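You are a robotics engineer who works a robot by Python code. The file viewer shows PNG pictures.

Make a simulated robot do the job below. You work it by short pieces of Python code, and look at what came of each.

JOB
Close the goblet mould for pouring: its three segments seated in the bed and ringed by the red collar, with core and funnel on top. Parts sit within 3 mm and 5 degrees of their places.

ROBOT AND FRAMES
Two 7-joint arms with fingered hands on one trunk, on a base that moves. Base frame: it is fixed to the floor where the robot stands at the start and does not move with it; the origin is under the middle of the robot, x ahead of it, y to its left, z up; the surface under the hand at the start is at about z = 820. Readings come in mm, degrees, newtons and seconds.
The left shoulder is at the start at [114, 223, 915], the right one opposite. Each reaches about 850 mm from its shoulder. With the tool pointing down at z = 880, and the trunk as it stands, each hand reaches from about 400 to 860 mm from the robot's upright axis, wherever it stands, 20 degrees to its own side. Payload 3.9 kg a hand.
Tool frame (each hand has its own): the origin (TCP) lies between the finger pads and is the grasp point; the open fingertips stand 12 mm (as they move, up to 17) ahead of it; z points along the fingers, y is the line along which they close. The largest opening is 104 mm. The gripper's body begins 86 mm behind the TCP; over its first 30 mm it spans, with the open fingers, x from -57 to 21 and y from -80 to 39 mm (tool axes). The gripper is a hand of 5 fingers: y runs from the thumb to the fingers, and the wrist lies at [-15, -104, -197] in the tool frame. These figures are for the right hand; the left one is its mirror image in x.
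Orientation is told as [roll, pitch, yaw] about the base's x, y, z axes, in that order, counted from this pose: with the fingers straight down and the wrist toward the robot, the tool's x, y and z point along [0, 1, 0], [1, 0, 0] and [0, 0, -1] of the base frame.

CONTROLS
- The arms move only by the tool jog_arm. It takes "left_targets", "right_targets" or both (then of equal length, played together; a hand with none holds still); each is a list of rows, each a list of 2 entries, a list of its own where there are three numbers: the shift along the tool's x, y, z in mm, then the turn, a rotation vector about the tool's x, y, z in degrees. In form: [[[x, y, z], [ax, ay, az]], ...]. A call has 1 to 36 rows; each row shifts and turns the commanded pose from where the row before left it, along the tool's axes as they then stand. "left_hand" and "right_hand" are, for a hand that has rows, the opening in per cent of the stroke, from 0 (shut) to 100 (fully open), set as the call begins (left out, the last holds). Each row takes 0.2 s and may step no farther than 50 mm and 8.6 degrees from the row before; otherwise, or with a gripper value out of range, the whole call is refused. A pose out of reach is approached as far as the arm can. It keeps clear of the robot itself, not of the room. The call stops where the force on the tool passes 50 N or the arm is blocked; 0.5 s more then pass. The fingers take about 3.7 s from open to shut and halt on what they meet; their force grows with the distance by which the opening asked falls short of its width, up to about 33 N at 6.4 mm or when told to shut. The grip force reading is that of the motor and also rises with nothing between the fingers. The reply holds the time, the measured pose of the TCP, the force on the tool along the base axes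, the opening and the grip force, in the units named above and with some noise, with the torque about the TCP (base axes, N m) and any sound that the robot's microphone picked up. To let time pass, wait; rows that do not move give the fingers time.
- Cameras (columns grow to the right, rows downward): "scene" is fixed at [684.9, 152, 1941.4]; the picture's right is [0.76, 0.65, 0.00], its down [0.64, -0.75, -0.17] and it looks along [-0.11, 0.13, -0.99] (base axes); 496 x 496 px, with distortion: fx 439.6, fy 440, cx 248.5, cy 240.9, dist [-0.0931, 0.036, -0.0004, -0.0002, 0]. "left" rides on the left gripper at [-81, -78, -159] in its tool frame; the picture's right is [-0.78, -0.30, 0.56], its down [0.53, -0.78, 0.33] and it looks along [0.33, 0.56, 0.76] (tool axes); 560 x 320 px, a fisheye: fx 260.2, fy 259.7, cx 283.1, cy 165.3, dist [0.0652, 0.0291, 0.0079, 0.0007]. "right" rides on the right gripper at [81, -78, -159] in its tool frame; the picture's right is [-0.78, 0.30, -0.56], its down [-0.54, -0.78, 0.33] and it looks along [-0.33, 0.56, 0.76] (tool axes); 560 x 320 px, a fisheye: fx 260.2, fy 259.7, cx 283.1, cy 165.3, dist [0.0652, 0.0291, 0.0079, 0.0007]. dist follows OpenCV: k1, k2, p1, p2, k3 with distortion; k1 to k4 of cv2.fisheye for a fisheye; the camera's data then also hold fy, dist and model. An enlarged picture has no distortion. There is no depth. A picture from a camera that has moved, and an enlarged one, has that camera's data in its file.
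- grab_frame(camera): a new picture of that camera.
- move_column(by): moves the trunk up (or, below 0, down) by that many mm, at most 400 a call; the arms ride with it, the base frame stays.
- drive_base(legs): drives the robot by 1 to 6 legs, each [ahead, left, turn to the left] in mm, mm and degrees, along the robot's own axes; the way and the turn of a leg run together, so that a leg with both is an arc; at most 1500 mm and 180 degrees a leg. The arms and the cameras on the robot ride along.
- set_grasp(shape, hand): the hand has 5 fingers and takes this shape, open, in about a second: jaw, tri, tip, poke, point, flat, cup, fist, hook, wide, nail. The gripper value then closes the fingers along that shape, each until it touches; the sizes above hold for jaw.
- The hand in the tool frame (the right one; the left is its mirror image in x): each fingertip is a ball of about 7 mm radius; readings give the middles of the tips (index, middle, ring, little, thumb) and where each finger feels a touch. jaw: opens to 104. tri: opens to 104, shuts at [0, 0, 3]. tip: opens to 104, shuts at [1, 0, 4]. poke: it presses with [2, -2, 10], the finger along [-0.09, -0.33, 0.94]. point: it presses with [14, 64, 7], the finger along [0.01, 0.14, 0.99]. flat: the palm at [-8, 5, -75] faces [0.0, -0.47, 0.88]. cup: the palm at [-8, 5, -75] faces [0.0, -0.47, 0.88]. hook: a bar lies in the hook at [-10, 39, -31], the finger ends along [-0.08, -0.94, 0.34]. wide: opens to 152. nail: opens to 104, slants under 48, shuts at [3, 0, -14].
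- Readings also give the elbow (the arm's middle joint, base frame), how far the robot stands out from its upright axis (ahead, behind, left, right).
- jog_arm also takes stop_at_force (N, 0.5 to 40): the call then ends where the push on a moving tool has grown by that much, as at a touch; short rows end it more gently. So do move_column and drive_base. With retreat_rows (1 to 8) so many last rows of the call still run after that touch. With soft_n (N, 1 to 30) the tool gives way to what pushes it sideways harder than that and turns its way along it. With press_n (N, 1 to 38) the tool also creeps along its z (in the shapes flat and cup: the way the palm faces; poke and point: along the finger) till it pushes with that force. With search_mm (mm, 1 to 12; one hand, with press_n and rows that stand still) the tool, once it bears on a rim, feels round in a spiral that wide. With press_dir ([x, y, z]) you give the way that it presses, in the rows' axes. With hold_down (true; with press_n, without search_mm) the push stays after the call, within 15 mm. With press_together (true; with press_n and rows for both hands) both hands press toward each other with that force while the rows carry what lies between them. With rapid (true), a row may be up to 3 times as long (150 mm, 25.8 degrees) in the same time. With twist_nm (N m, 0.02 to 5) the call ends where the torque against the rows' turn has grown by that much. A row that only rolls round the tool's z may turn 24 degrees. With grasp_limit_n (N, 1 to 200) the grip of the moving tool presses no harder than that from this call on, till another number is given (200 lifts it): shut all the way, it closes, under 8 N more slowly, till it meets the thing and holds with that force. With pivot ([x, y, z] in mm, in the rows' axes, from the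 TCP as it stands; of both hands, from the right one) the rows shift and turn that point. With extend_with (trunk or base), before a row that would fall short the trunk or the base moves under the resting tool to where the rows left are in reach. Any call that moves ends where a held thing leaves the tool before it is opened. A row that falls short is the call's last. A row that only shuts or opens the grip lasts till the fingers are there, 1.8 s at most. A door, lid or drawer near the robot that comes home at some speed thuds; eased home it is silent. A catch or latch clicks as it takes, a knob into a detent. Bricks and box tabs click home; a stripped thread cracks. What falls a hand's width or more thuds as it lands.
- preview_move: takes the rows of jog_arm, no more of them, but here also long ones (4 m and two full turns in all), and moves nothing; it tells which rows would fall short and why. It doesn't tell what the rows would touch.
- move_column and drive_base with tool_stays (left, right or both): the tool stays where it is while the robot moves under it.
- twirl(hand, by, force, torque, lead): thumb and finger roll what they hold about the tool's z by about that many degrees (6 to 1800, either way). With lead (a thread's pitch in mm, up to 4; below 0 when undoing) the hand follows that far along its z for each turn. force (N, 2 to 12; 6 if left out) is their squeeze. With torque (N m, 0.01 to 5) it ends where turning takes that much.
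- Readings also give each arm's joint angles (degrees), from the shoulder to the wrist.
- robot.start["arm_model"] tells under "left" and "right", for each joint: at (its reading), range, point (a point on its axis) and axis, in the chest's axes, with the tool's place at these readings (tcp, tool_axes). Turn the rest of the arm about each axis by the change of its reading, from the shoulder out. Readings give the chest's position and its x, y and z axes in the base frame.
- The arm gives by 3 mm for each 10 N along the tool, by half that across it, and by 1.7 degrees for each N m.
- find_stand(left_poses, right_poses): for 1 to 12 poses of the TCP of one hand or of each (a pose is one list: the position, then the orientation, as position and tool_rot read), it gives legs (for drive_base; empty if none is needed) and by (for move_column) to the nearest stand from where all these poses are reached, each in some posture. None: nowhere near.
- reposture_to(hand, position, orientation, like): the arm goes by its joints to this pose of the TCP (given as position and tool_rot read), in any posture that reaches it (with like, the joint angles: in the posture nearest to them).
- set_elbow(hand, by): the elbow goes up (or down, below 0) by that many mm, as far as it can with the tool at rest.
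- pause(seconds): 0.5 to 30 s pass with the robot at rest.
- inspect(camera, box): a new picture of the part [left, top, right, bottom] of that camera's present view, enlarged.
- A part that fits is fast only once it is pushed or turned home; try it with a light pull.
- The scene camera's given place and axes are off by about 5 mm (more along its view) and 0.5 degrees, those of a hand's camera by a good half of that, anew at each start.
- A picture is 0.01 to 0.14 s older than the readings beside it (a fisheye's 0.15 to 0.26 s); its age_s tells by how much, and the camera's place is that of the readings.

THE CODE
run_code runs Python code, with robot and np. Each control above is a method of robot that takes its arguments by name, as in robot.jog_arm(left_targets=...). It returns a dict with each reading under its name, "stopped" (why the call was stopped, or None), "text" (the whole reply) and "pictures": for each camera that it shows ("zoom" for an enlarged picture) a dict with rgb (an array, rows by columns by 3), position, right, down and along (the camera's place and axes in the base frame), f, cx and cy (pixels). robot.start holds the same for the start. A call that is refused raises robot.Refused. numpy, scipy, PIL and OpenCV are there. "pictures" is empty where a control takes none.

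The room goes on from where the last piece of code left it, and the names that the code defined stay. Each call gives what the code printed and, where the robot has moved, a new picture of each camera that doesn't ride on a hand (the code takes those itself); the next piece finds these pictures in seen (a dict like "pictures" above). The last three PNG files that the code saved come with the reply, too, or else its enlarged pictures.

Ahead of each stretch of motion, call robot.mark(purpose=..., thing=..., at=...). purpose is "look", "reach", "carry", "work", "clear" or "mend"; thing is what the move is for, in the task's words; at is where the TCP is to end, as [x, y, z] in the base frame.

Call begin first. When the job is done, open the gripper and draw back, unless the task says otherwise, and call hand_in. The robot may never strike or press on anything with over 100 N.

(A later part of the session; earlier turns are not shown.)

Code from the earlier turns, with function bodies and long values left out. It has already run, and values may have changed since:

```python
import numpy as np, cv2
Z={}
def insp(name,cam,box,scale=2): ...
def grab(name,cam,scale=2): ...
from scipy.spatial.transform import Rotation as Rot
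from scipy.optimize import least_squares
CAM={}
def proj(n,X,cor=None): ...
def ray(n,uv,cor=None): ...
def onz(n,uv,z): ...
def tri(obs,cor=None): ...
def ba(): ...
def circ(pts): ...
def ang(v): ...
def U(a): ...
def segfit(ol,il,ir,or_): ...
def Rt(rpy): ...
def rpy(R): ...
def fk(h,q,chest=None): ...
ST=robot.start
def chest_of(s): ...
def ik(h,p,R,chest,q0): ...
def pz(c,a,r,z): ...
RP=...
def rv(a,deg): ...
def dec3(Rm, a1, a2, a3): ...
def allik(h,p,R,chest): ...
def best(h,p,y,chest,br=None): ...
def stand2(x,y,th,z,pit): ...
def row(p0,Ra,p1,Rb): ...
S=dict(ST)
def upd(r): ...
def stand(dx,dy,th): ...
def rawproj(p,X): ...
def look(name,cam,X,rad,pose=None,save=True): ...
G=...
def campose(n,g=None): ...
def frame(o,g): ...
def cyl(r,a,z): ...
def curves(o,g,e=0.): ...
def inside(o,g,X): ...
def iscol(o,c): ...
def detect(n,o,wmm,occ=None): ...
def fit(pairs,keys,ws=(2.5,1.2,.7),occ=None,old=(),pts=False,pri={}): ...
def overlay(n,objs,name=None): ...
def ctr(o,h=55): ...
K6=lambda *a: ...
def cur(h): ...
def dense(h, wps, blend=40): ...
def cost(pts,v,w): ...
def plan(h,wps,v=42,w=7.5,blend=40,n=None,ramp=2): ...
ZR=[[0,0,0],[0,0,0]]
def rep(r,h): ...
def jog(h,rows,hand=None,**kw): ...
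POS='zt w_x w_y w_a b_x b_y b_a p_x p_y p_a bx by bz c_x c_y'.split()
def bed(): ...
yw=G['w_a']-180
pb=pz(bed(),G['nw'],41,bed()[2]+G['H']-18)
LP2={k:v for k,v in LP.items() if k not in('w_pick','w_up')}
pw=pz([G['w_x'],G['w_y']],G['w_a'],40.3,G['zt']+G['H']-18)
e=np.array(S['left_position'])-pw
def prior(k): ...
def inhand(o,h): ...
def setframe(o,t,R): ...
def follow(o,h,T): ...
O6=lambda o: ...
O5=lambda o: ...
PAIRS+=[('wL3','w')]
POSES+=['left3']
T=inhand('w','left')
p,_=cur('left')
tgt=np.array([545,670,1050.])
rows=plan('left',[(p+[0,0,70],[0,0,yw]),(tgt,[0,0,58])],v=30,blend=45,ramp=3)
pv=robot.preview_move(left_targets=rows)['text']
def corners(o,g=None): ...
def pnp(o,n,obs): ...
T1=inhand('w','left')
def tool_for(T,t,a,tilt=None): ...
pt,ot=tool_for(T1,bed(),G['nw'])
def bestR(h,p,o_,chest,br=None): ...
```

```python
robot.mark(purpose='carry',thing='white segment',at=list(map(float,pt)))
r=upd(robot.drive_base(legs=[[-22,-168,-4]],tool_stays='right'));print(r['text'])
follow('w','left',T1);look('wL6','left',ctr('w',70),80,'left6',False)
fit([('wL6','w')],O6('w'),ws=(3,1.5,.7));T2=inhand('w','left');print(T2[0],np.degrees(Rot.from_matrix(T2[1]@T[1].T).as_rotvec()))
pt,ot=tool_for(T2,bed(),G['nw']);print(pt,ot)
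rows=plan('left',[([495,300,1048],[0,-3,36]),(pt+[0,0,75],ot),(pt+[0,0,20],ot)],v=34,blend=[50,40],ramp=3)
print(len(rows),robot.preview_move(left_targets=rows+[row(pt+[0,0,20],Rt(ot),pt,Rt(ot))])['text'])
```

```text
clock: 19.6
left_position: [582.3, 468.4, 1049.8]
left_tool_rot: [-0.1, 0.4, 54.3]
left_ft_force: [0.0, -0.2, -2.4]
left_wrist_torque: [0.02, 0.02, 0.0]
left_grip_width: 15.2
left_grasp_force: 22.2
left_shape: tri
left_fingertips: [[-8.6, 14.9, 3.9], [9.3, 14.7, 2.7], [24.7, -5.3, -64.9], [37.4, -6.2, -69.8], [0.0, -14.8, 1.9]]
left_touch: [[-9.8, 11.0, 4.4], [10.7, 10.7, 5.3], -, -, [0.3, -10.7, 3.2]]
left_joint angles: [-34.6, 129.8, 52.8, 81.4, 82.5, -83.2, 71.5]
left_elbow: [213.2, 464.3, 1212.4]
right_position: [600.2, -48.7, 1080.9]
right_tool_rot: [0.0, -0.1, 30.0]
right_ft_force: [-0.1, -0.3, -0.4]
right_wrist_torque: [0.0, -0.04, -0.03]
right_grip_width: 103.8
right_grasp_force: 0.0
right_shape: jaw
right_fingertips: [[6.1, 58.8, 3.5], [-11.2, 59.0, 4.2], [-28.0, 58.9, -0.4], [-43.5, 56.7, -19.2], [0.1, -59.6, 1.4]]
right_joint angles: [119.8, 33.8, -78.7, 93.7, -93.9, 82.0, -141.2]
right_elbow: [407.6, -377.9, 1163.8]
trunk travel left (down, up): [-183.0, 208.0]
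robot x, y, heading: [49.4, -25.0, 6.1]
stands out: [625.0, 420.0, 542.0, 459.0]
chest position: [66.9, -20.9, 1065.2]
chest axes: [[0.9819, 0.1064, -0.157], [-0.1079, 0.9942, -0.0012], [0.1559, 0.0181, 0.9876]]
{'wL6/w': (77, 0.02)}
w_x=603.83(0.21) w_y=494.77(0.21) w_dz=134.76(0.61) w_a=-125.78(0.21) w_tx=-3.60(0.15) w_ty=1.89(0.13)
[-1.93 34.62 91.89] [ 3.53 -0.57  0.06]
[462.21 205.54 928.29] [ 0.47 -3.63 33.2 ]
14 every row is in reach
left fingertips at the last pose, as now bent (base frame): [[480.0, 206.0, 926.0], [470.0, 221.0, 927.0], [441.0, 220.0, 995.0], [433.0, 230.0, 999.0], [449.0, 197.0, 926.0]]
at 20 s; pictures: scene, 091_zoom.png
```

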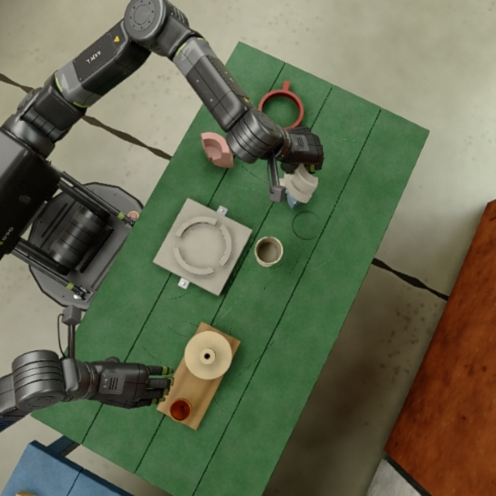

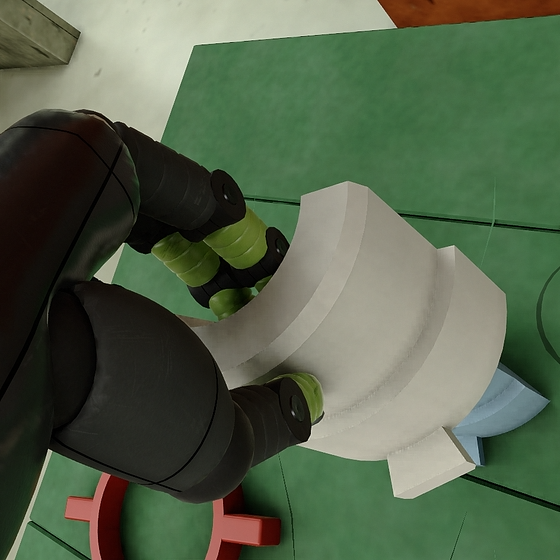

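```python
r=robot.grab_frame(camera='left');print(r.keys())
MT={}
for h in ('left','right'):
    p=ST['pictures'][h];Rc=np.array([p['right'],p['down'],p['along']]).T;Rh=Rt(ST[h+'_tool_rot']);MT[h]=(Rh.T@(p['position']-ST[h+'_position']),Rh.T@Rc);print(MT[h][0],MT[h][1].T*100)
def handpose(p,h):
    u,s,vt=np.linalg.svd(np.array([p['right'],p['down'],p['along']]).T@MT[h][1].T);Rh=u@vt;return p['position']-Rh@MT[h][0],Rh
for n in ('wL2','wL3','wL4','wL5','wL6'):
    p,Rh=handpose(Z[n],'left');print(n,p,rpy(Rh))
p,Rh=handpose(r['pictures']['left'],'left');print(p,rpy(Rh))
def sync(h):
    p,Rh=handpose(robot.grab_frame(camera=h)['pictures'][h],h);S[h+'_position']=p;S[h+'_tool_rot']=rpy(Rh)
sync('left')
look('wL6','left',ctr('w',70),80,'left6',False)
fit([('wL6','w')],O6('w'),ws=(3,1.5,.7));T2=inhand('w','left');print(T2[0],np.degrees(Rot.from_matrix(T2[1]@T[1].T).as_rotvec()))
pt,ot=tool_for(T2,bed(),G['nw']);print(pt,ot)
rows=plan('left',[([495,300,1048],[0,-3,36]),(pt+[0,0,75],ot),(pt+[0,0,20],ot)],v=34,blend=[50,40],ramp=3)
jog('left',rows);sync('left');follow('w','left',T2)
look('wL7','left',ctr('w',50),105,'left7',False);look('wR7','right',ctr('w',20),100,'right7',False);look('wS7','scene',ctr('w',20),100,None,False)
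for n in ('wL7','wR7','wS7'):overlay(n,'wB')
```

```text
dict_keys(['stopped', 'text', 'taken', 'pictures'])
[ -79.91  -77.14 -158.23] [[-77.59 -29.38  55.83]
 [ 53.39 -77.69  33.35]
 [ 33.57  55.68  75.96]]
[  81.3   -76.98 -159.47] [[-77.48  29.57 -55.87]
 [-53.54 -77.68  33.13]
 [-33.61  55.58  76.03]]
wL2 [629.1  702.56 975.26] [-0.04 -0.1  75.87]
wL3 [629.47 701.08 914.43] [-0.32  0.3  76.38]
wL4 [629.23 701.69 913.31] [-0.27  0.07 76.23]
wL5 [ 544.32  668.72 1051.64] [-0.16  0.38 58.  ]
wL6 [ 583.29  466.38 1051.46] [-0.2   0.47 54.05]
[ 583.29  466.38 1051.46] [-0.2   0.47 54.05]
{'wL6/w': (75, 0.03)}
w_x=603.83(0.21) w_y=494.73(0.21) w_dz=134.74(0.62) w_a=-125.79(0.21) w_tx=-3.61(0.15) w_ty=1.89(0.14)
[ 0.36 35.78 93.52] [ 3.47 -0.48 -0.18]
[462.33 203.23 929.88] [ 0.39 -3.57 32.95]
stopped: None
left_position: [460.6, 205.2, 948.5]
left_tool_rot: [0.5, -3.7, 33.1]
left_ft_force: [0.4, 1.3, -3.5]
left_wrist_torque: [-0.01, 0.06, -0.02]
left_grip_width: 15.3
left_grasp_force: 22.5
left_shape: tri
left_fingertips: [[-8.2, 15.0, 3.4], [9.3, 14.7, 2.7], [24.7, -5.3, -64.9], [37.4, -6.2, -69.8], [-1.0, -16.6, 2.4]]
left_touch: [[-9.4, 9.6, 3.7], [10.5, 10.4, 3.4], -, -, [-1.1, -11.2, 3.2]]
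left_joint angles: [-38.2, 139.7, 61.3, 132.7, 76.7, -86.3, 114.6]
left_elbow: [254.2, 424.3, 1232.3]
left joints allow a turn about the tool's z of: [210.0, -30.0]
chest position: [66.6, -21.7, 1066.6]
at 23 s; pictures: scene, wL7_ov.png, wR7_ov.png, wS7_ov.png
```

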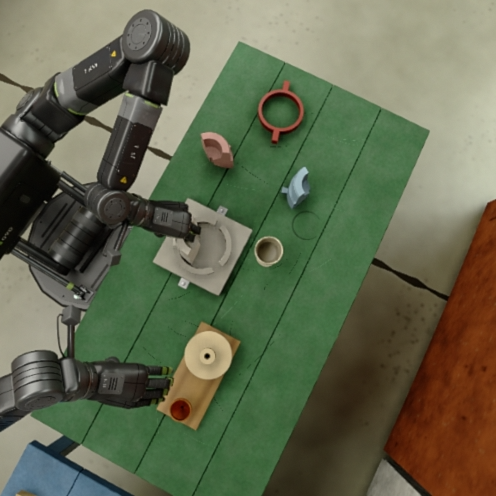

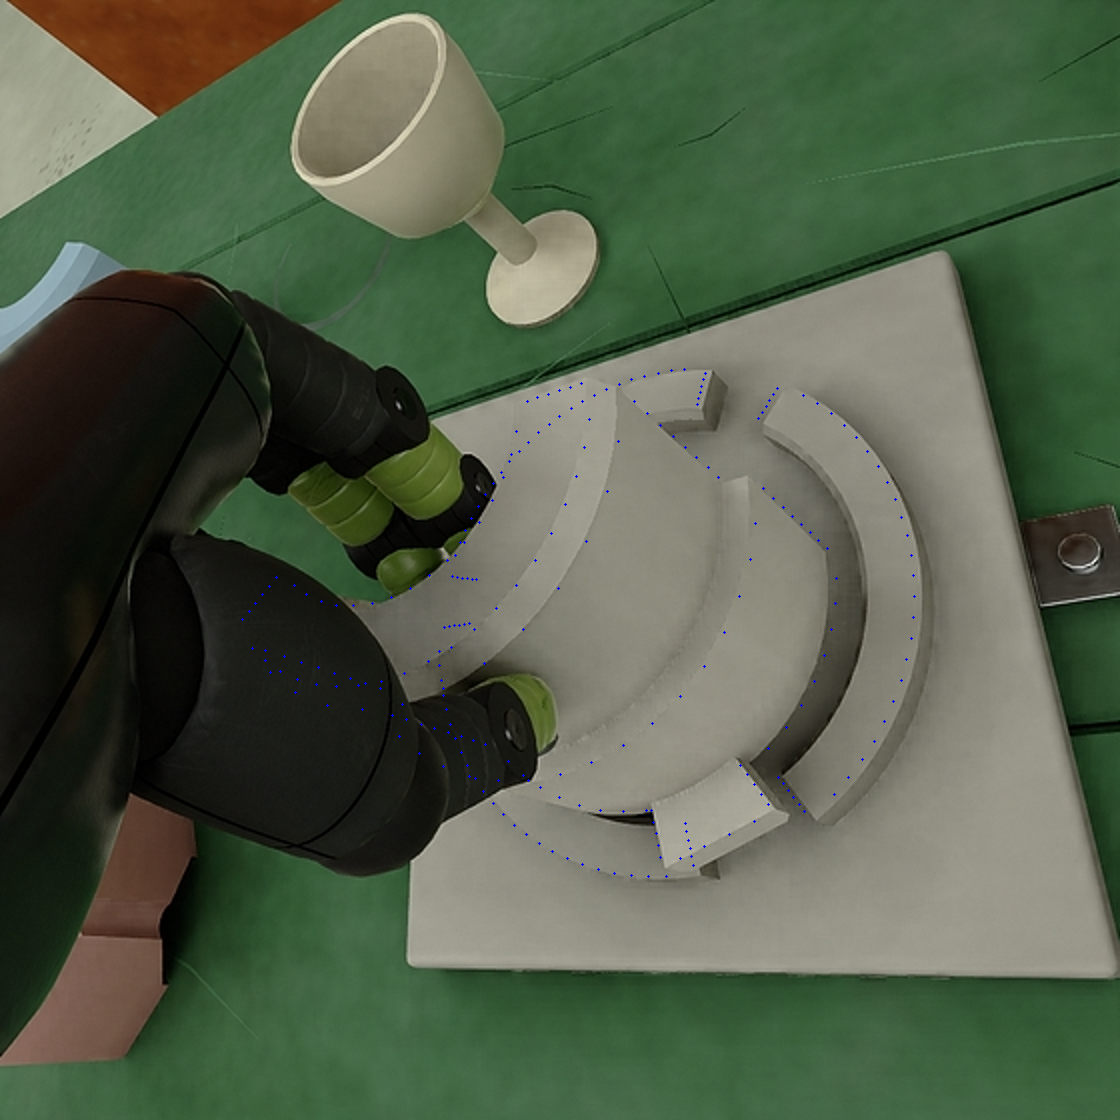

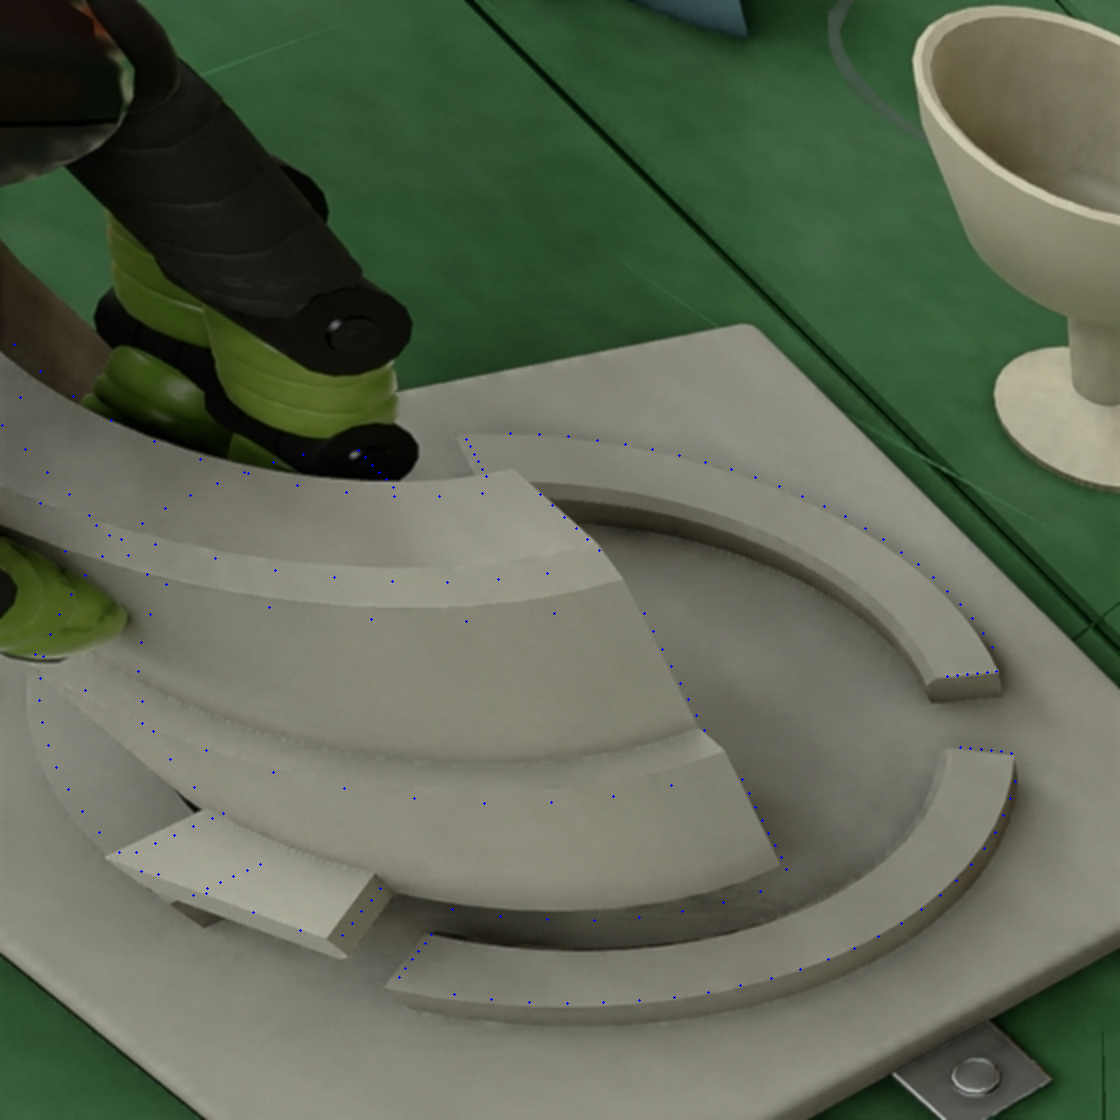

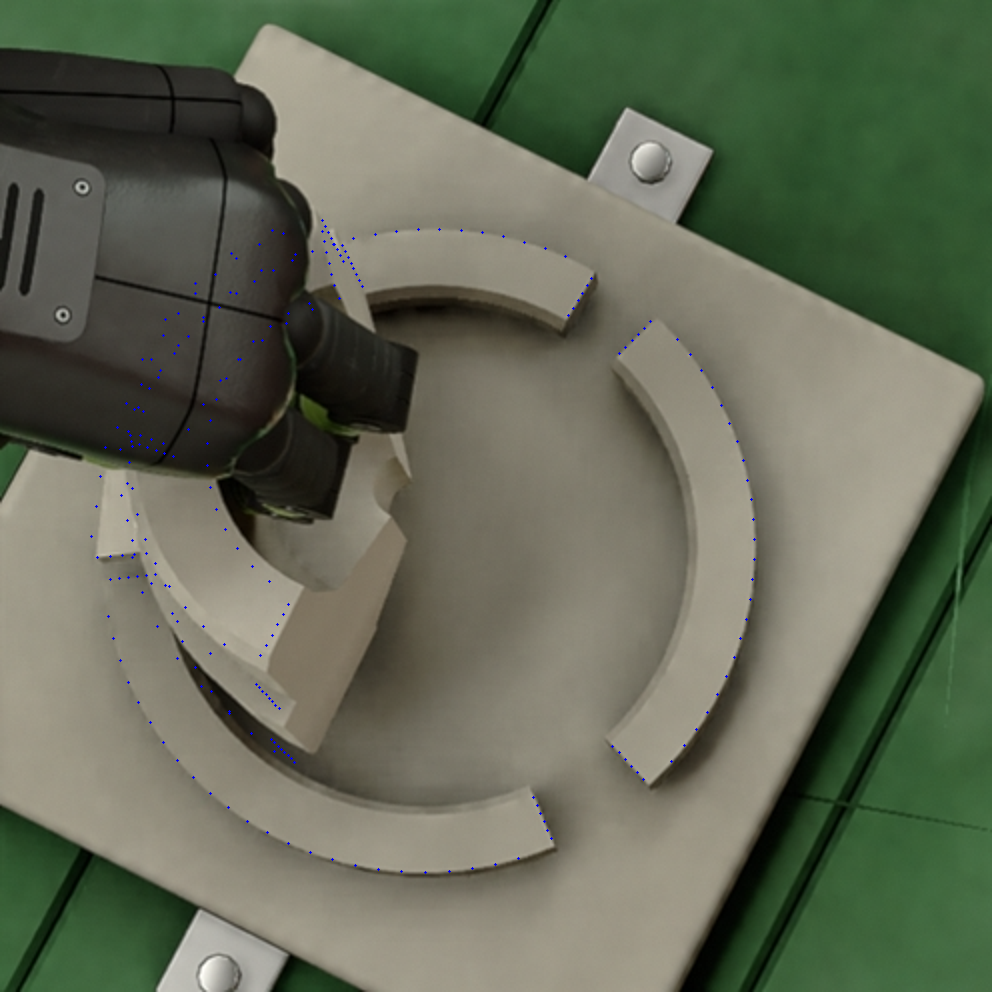

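```python
def prior(k):
    b,_,i=k.rpartition('_')
    if b=='scene': return [5,5,12,.5,.5,.5][int(i)]
    if b in('left','right'): return [3,3,7,.3,.3,.3][int(i)]
    if b.startswith(('left','right')): return [1.2,1.2,1.2,.12,.12,.12][int(i)]
fit([('wL7','B'),('wR7','B')],K6('left7','right7'),ws=(3,1.5,.7),occ='w')
fit([('wL7','w'),('wR7','w'),('wS7','w')],O6('w'),ws=(3,2,1.2),occ='B')
fit([('wL7','B'),('wR7','B'),('wL7','w'),('wR7','w'),('wS7','w')],K6('left7','right7')+O6('w'),ws=(1.2,.7),occ='wB')
NA={'w':'nw','b':'nb','p':'np_'}
def status(o):
    t,R=frame(o,G);a=G[NA[o]];d=t-bed()
    print(o,'radial %.2f tang %.2f up %.2f yaw %.2f | lean radial %.2f tang %.2f'%(d@U(a),d@U(a+90),d[2],(G[o+'_a']-a+180)%360-180,np.degrees(R[:,2]@U(a)),np.degrees(R[:,2]@U(a+90))))
status('w')
overlay('wL7','wB')
```

```text
{'wL7/B': (63, 0.03), 'wR7/B': (73, 0.02)}
left7_0=-1.26(0.53) left7_1=-0.37(0.55) left7_2=0.52(0.31) left7_3=0.01(0.10) left7_4=-0.07(0.10) left7_5=-0.02(0.09) right7_0=0.11(0.57) right7_1=-0.53(0.65) right7_2=0.85(0.65) right7_3=0.01(0.08) right7_4=0.07(0.09) right7_5=0.04(0.08)
{'wL7/w': (69, 0.07), 'wR7/w': (67, 0.08), 'wS7/w': (74, 0.09)}
w_x=494.34(0.11) w_y=230.04(0.10) w_dz=36.63(0.14) w_a=-144.54(0.09) w_tx=0.47(0.06) w_ty=0.18(0.07)
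{'wL7/B': (63, 0.03), 'wR7/B': (74, 0.03), 'wL7/w': (69, 0.04), 'wR7/w': (67, 0.05), 'wS7/w': (75, 0.08)}
left7_0=-1.48(0.36) left7_1=-0.44(0.41) left7_2=0.43(0.28) left7_3=-0.01(0.08) left7_4=-0.04(0.07) left7_5=-0.05(0.07) right7_0=0.18(0.44) right7_1=-0.34(0.48) right7_2=1.14(0.49) right7_3=0.05(0.06) right7_4=0.04(0.07) right7_5=0.04(0.06) w_x=494.34(0.13) w_y=230.05(0.11) w_dz=36.62(0.23) w_a=-144.51(0.09) w_tx=0.48(0.07) w_ty=0.18(0.08)
w radial 0.06 tang -4.10 up 20.76 yaw 2.35 | lean radial 0.11 tang 0.50
at 23 s; pictures: wL7_ov.png
```

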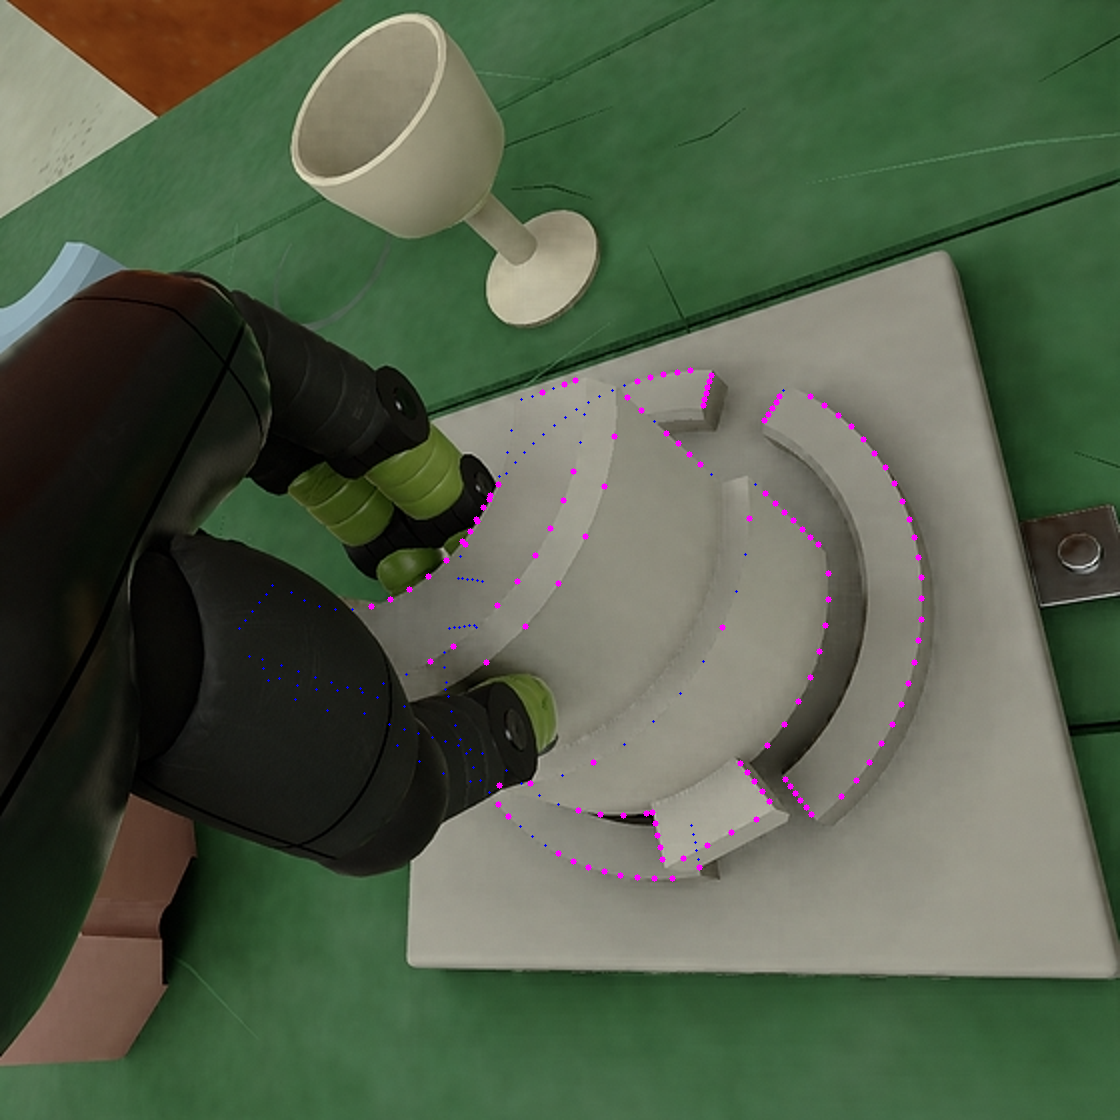

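```python
import io,contextlib
CNT=[7]
def measure(o,occ,T=None,h='left',cams=('left','right','scene'),show='L'):
    CNT[0]+=1;c=CNT[0]
    if T is not None: follow(o,h,T)
    ns=[];ps=[]
    for cam in cams:
        n=f'{o}{cam[0].upper()}{c}';ps_=None if cam=='scene' else f'{cam}{c}'
        if look(n,cam,bed()+[0,0,50 if cam==h else 35],105,ps_,False): ns.append(n);ps+=[ps_] if ps_ else []
    hb=[(n,'B') for n in ns if CAM[n]!='scene']+[(n,q) for n in ns for q in occ if CAM[n]!='scene'];ho=[(n,o) for n in ns]
    OO=O6(o) if o in 'wbp' else O5(o)
    with contextlib.redirect_stdout(io.StringIO()):
        if ps: fit(hb,K6(*ps),ws=(3,1.5,.7),occ=occ+o+'B')
        fit(ho,OO,ws=(4,3,2,1.2),occ=occ+'B')
    fit(hb+ho,OO+K6(*ps),ws=(1.2,.7),occ=occ+o+'B')
    status(o)
    for n in ns:
        if n[1] in show: overlay(n,o+'B')
def moveobj(o,h,wps,**kw):
    T=inhand(o,h);a=G[NA[o]]
    return T,plan(h,[tool_for(T,bed()+r*U(a)+t*U(a+90)+[0,0,u],a) for r,t,u in wps],**kw)
T,rows=moveobj('w','left',[(0.2,0,12)],v=6,ramp=1)
jog('left',rows);measure('w','',T)
```

```text
stopped: None
left_position: [463.1, 203.2, 938.2]
left_tool_rot: [-0.1, -3.5, 30.7]
left_ft_force: [-0.5, 0.7, -3.7]
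left_wrist_torque: [0.01, 0.0, -0.03]
left_grip_width: 15.2
left_grasp_force: 22.4
left_shape: tri
left_fingertips: [[-8.2, 15.0, 3.4], [9.3, 14.7, 2.7], [24.7, -5.3, -64.9], [37.4, -6.2, -69.8], [0.1, -15.7, 2.3]]
left_touch: [[-9.5, 11.7, 4.4], [11.1, 10.5, 3.8], -, -, [0.2, -11.2, 3.9]]
left_joint angles: [-39.2, 139.0, 60.4, 133.5, 74.2, -84.2, 113.8]
left_elbow: [254.2, 428.3, 1224.4]
left joints allow a turn about the tool's z of: [200.0, -40.0]
chest position: [66.8, -21.5, 1066.5]
{'wL8/B': (60, 0.08), 'wR8/B': (75, 0.02), 'wL8/w': (68, 0.07), 'wR8/w': (70, 0.03), 'wS8/w': (67, 0.34)}
w_x=496.60(0.14) w_y=227.00(0.15) w_dz=28.96(0.24) w_a=-147.12(0.12) w_tx=0.16(0.09) w_ty=0.07(0.10) left8_0=-2.59(0.38) left8_1=-0.58(0.43) left8_2=-1.39(0.28) left8_3=-0.17(0.08) left8_4=-0.24(0.08) left8_5=-0.05(0.08) right8_0=0.11(0.47) right8_1=0.12(0.50) right8_2=0.92(0.54) right8_3=0.02(0.06) right8_4=0.07(0.08) right8_5=0.07(0.06)
w radial -0.16 tang -0.32 up 13.11 yaw -0.26 | lean radial 0.03 tang 0.17
at 24 s; pictures: scene, wL8_ov.png
```

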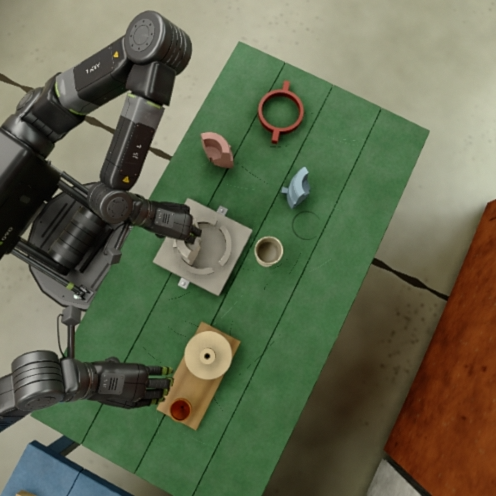

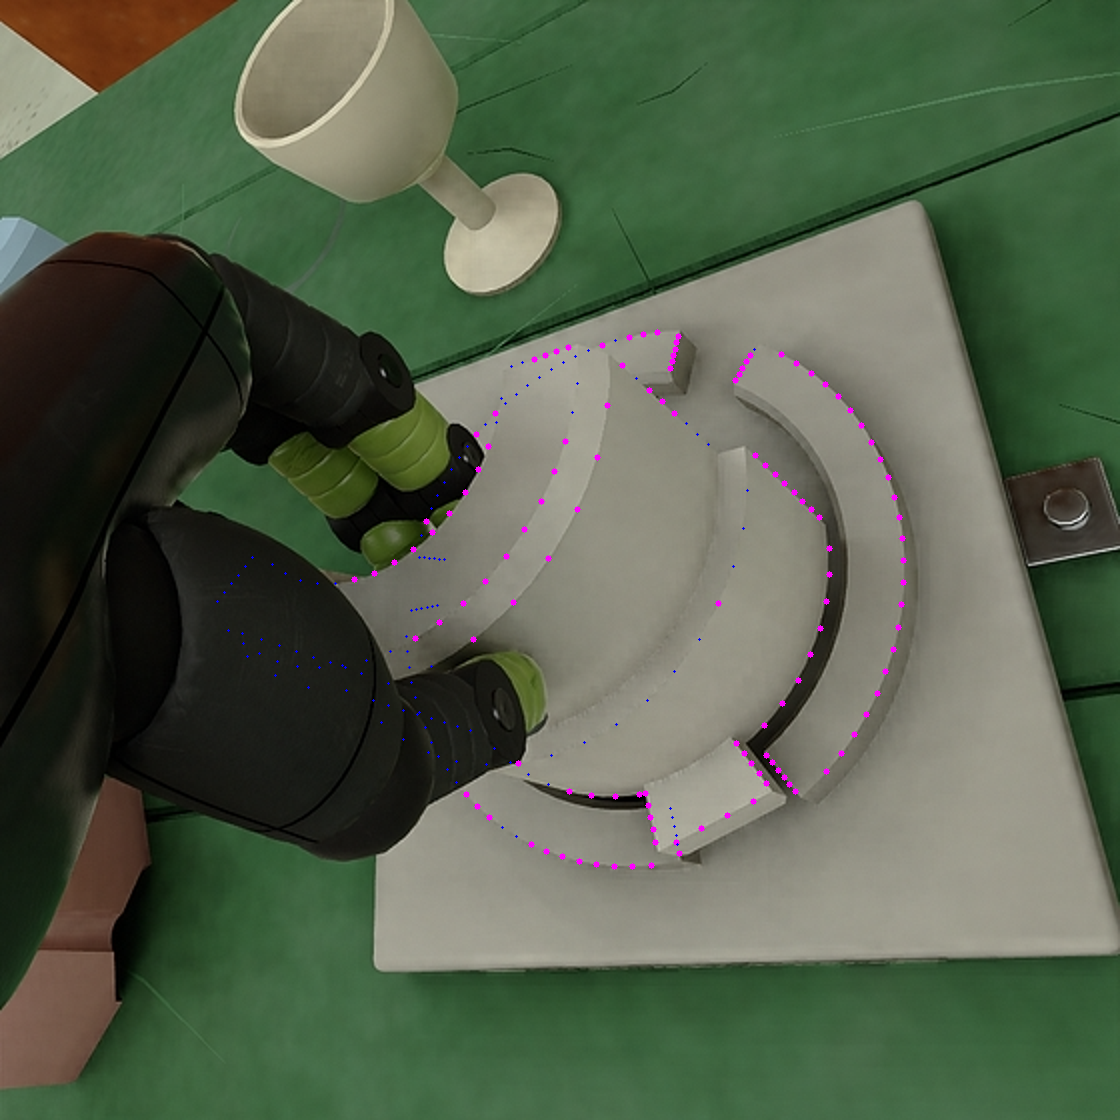

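```python
T,rows=moveobj('w','left',[(0.2,0,9),(0.2,0,-2)],v=3,ramp=1,blend=2)
jog('left',rows+[ZR]*2,stop_at_force=7);measure('w','',T,show='LR')
```

```text
stopped: stopped in row 8 (left hand): the force on the tool changed by as much as was asked; the commanded pose now lies on the row's line, as far along as the tool got
left_position: [462.4, 203.5, 927.8]
left_tool_rot: [-0.2, -3.5, 30.8]
left_ft_force: [-0.6, 1.0, -1.0]
left_wrist_torque: [0.02, 0.05, 0.02]
left_grip_width: 15.3
left_grasp_force: 22.3
left_shape: tri
left_fingertips: [[-8.6, 13.7, 3.8], [9.3, 14.7, 2.7], [24.7, -5.3, -64.9], [37.4, -6.2, -69.8], [1.0, -16.5, 2.1]]
left_touch: [[-9.1, 10.1, 3.9], [11.1, 10.9, 4.9], -, -, [1.2, -11.0, 2.7]]
left_joint angles: [-40.3, 139.5, 59.2, 134.0, 72.4, -83.7, 115.5]
left_elbow: [260.2, 426.6, 1225.3]
left joints allow a turn about the tool's z of: [200.0, -40.0]
chest position: [66.5, -21.5, 1066.5]
stopped in row 8 (left hand): the force on the tool changed by as much as was asked; the commanded pose now lies on the row's line, as far along as the tool got
{'wL9/B': (69, 0.04), 'wR9/B': (78, 0.03), 'wL9/w': (62, 0.05), 'wR9/w': (65, 0.05), 'wS9/w': (74, 0.06)}
w_x=496.96(0.13) w_y=225.83(0.15) w_dz=16.41(0.21) w_a=-148.24(0.10) w_tx=0.03(0.09) w_ty=0.00(0.08) left9_0=-1.34(0.37) left9_1=-0.64(0.40) left9_2=0.73(0.27) left9_3=-0.02(0.08) left9_4=-0.06(0.08) left9_5=0.00(0.07) right9_0=0.16(0.45) right9_1=0.16(0.49) right9_2=1.50(0.50) right9_3=0.04(0.06) right9_4=0.05(0.07) right9_5=0.05(0.06)
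w radial 0.18 tang 0.86 up 0.56 yaw -1.38 | lean radial 0.02 tang 0.03
at 26 s; pictures: scene, wL9_ov.png, wR9_ov.png
```

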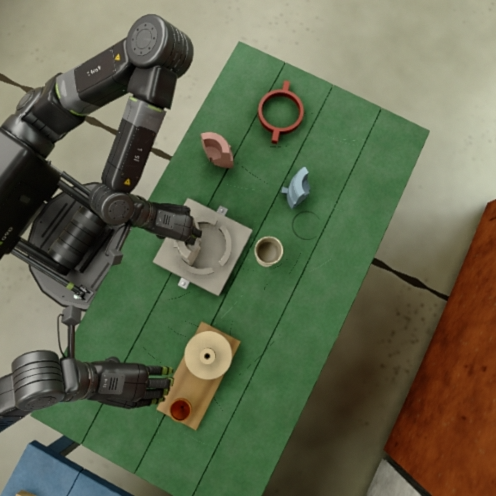

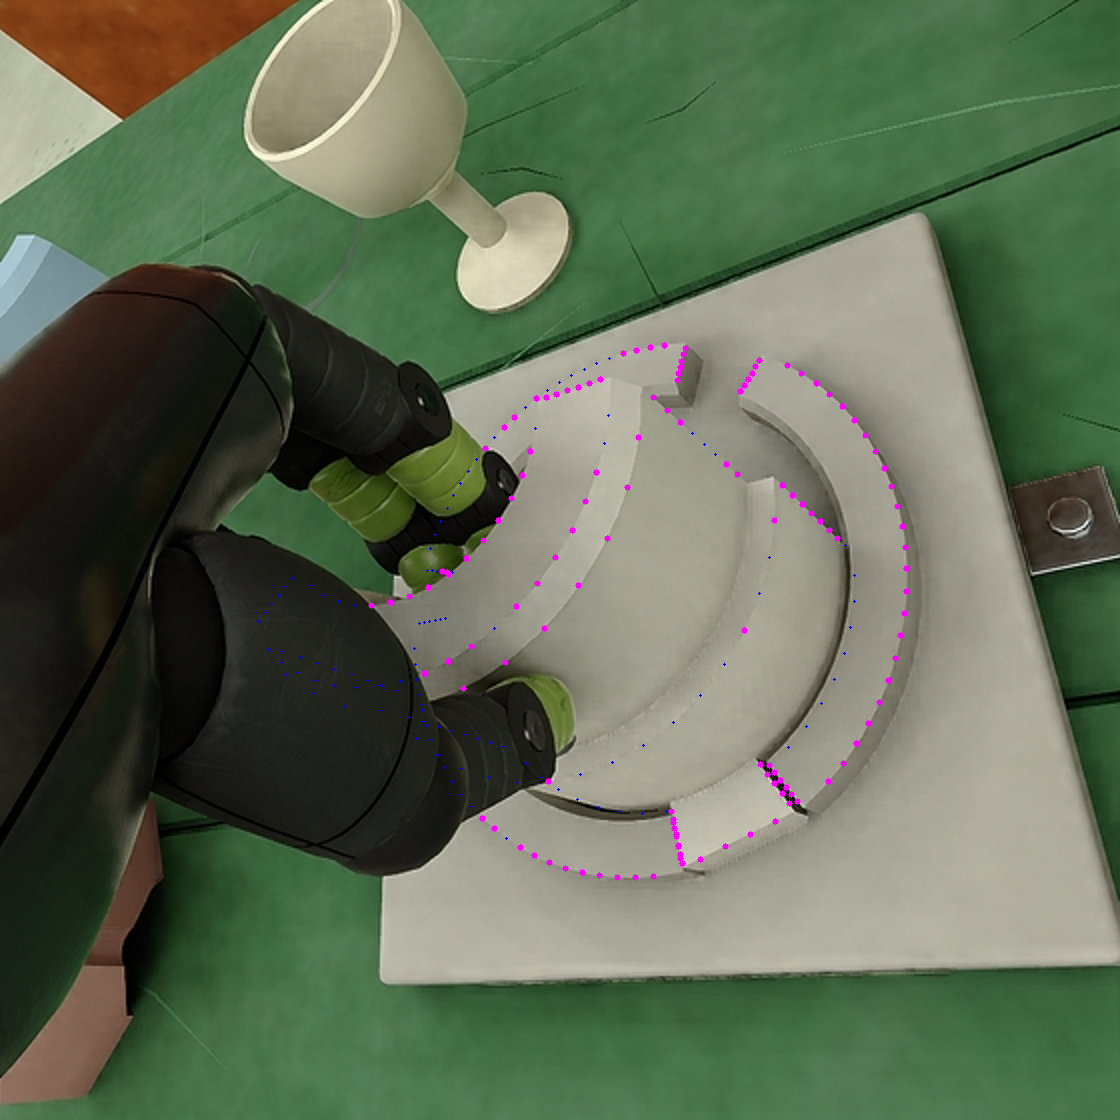

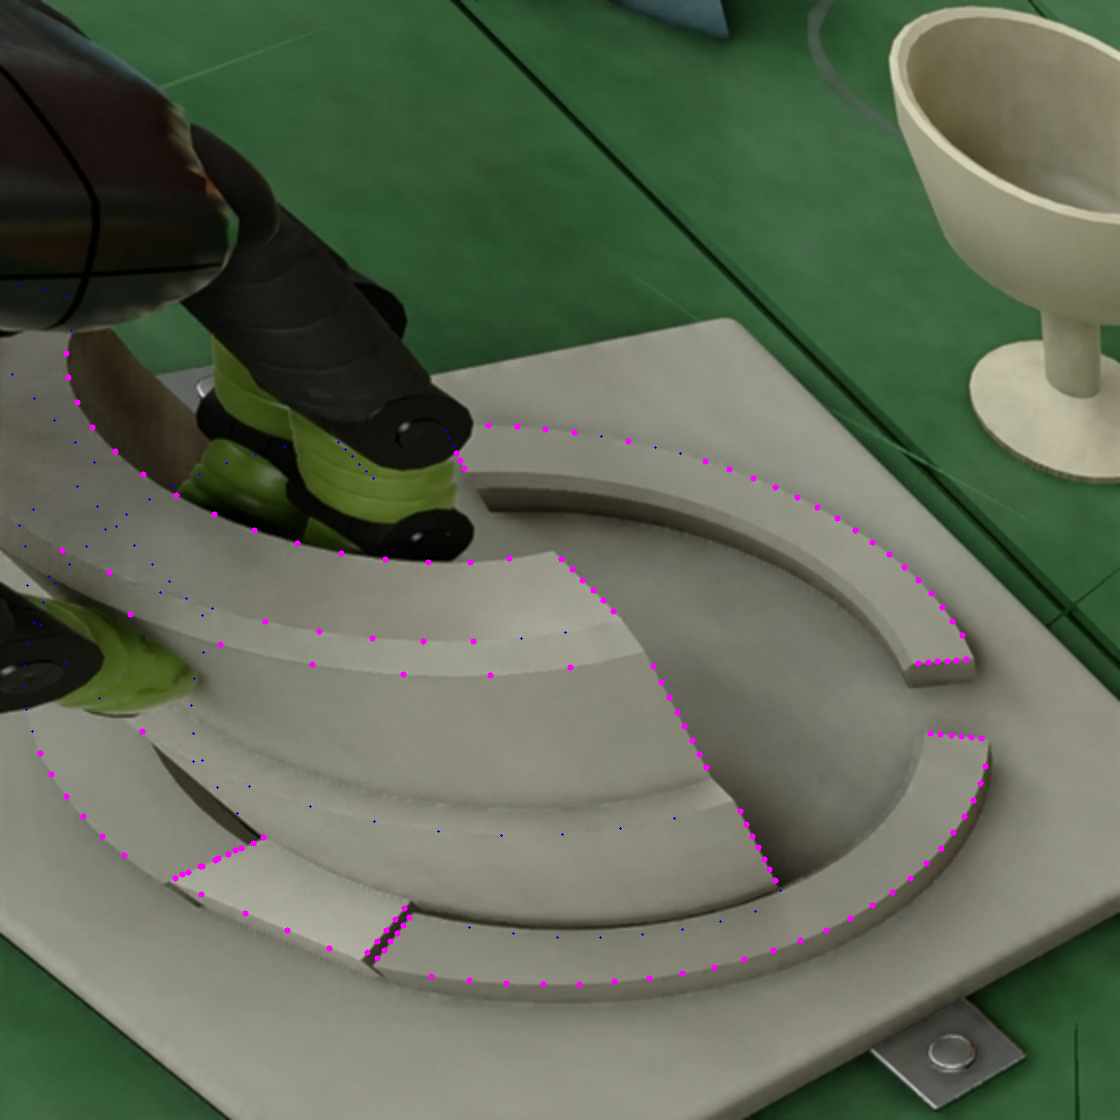

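```python
def bed(): return np.array([G['bx'],G['by'],G['bz']-9.5])
T=inhand('w','left');a=G['nw']
p,o_=tool_for(T,bed()+0.3*U(a)+[0,0,-0.5],a)
jog('left',[row(*cur('left'),p,Rt(o_))])
robot.mark(purpose='clear',thing='white segment',at=[float(p[0]),float(p[1]),975])
jog('left',[ZR]*2,hand=40)
measure('w','',show='S')
```

```text
stopped: None
left_position: [462.5, 203.2, 927.7]
left_tool_rot: [0.0, -3.9, 32.2]
left_ft_force: [-0.3, 0.5, 0.2]
left_wrist_torque: [-0.02, 0.03, 0.05]
left_grip_width: 15.3
left_grasp_force: 22.5
left_shape: tri
left_fingertips: [[-8.6, 13.7, 3.8], [9.3, 14.7, 2.7], [24.7, -5.3, -64.9], [37.4, -6.2, -69.8], [1.0, -16.5, 2.1]]
left_touch: [[-8.9, 9.8, 2.8], [10.7, 10.9, 5.2], -, -, [1.0, -11.3, 2.8]]
left_joint angles: [-40.4, 140.2, 59.2, 133.9, 72.5, -84.5, 117.0]
left_elbow: [261.9, 420.6, 1223.4]
left joints allow a turn about the tool's z of: [210.0, -30.0]
chest position: [66.5, -21.8, 1066.6]
stopped: None
left_position: [462.9, 202.3, 927.4]
left_tool_rot: [0.0, -4.0, 32.1]
left_ft_force: [-0.8, 0.1, -0.1]
left_mean force: [-0.21, 0.03, 0.45]
left_wrist_torque: [-0.02, -0.02, -0.01]
left_grip_width: 41.1
left_grasp_force: 0.0
left_shape: tri
left_fingertips: [[-9.4, 28.0, 3.6], [8.3, 27.9, 4.6], [24.7, -6.6, -54.7], [36.1, -7.7, -61.4], [-0.3, -28.4, 2.6]]
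left_joint angles: [-40.4, 140.2, 59.0, 134.0, 72.3, -84.4, 117.2]
left_elbow: [261.9, 420.6, 1223.4]
left joints allow a turn about the tool's z of: [210.0, -30.0]
chest position: [66.5, -21.8, 1066.6]
{'wL10/B': (66, 0.06), 'wR10/B': (69, 0.05), 'wL10/w': (59, 0.05), 'wR10/w': (60, 0.04), 'wS10/w': (67, 0.05)}
w_x=496.80(0.14) w_y=225.86(0.15) w_dz=16.07(0.23) w_a=-147.73(0.11) w_tx=-0.02(0.09) w_ty=0.01(0.08) left10_0=-1.96(0.37) left10_1=-0.23(0.40) left10_2=0.78(0.29) left10_3=0.01(0.08) left10_4=0.02(0.08) left10_5=-0.01(0.07) right10_0=0.11(0.49) right10_1=0.14(0.51) right10_2=1.22(0.52) right10_3=0.08(0.06) right10_4=0.04(0.07) right10_5=0.03(0.07)
w radial 0.29 tang 0.76 up -0.28 yaw -0.86 | lean radial -0.01 tang -0.01
at 28 s; pictures: scene, wS10_ov.png
```

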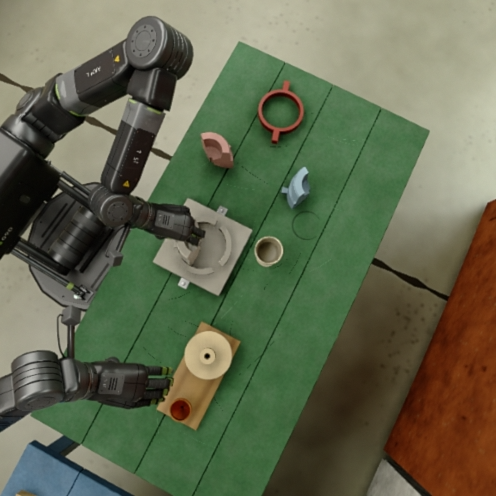

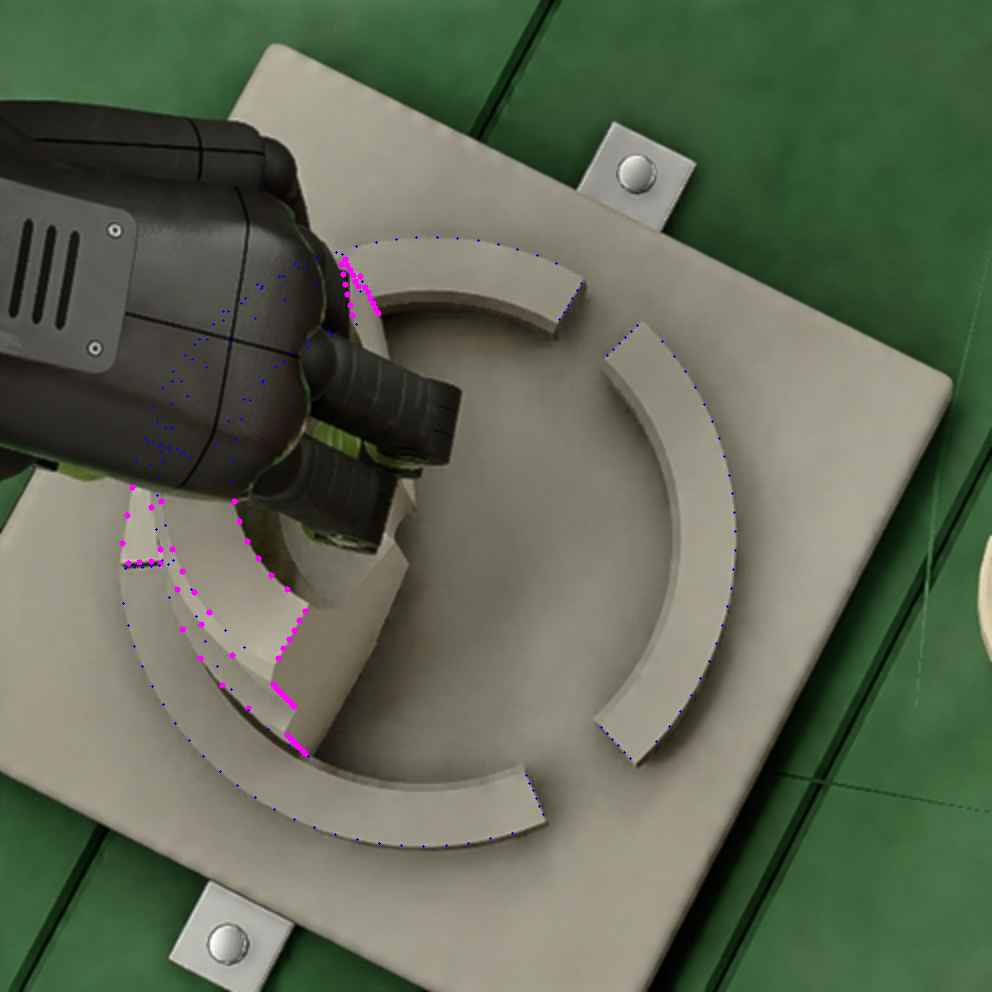

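```python
def bed(): return np.array([G['bx'],G['by'],G['bz']-9.75])
pg=pz([G['b_x'],G['b_y']],G['b_a'],41,G['zt']+G['H']-19.5);og=[0,-3,G['b_a']-180]
p,_=cur('left');o0=S['left_tool_rot']
rows=plan('left',[(np.r_[p[:2],1005],o0),(np.r_[pg[:2],1000],og),(pg,og)],v=38,blend=[40,45],ramp=3)
pv=robot.preview_move(left_targets=rows)['text'];print(len(rows),pv)
if pv.startswith('every'):
    robot.mark(purpose='reach',thing='blue segment',at=list(map(float,pg)))
    jog('left',rows)
    look('bL11','left',ctr('b',70),85,'left11',False)
    fit([('bL11','b')],K6('left11'),ws=(4,2,1));overlay('bL11','b')
def truehand(n,h):
    t,R=campose(n);c=np.array([G[f'{h}_{i}'] for i in range(6)]);Rn=R@cv2.Rodrigues(np.radians(c[3:]))[0].T;tn=t-Rn@c[:3];Rh=Rn@MT[h][1].T
    return tn-Rh@np.array([-81 if h=='left' else 81,-78,-159]),Rh
p,Rh=truehand('bL11','left');print(pg,p,rpy(Rh),Rh.T@(p-pg))
```

```text
15 every row is in reach
left fingertips at the last pose, as now bent (base frame): [[614.0, 494.0, 907.0], [605.0, 510.0, 907.0], [564.0, 506.0, 964.0], [558.0, 515.0, 971.0], [559.0, 475.0, 905.0]]
stopped: None
left_position: [584.3, 489.5, 908.6]
left_tool_rot: [-0.2, -2.6, 28.5]
left_ft_force: [0.4, -0.5, -0.2]
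left_wrist_torque: [0.01, -0.01, -0.02]
left_grip_width: 41.1
left_grasp_force: 0.1
left_shape: tri
left_fingertips: [[-9.4, 28.0, 3.6], [8.3, 27.9, 4.6], [24.7, -6.6, -54.7], [36.1, -7.7, -61.4], [-0.3, -28.4, 2.6]]
left_joint angles: [-46.7, 115.0, 51.1, 92.1, 71.7, -56.2, 55.6]
left_elbow: [179.8, 509.7, 1136.0]
left joints allow a turn about the tool's z of: [100.0, -100.0]
chest position: [66.8, -20.7, 1065.3]
{'bL11/b': (81, 0.02)}
left11_0=-0.49(0.32) left11_1=-0.02(0.33) left11_2=0.64(0.52) left11_3=0.03(0.10) left11_4=0.01(0.09) left11_5=-0.03(0.09)
[585.59 488.32 910.86] [584.64 489.75 909.38] [-0.22 -2.5  28.44] [ 1.72 -0.22  1.47]
at 32 s; pictures: scene, bL11_ov.png
```

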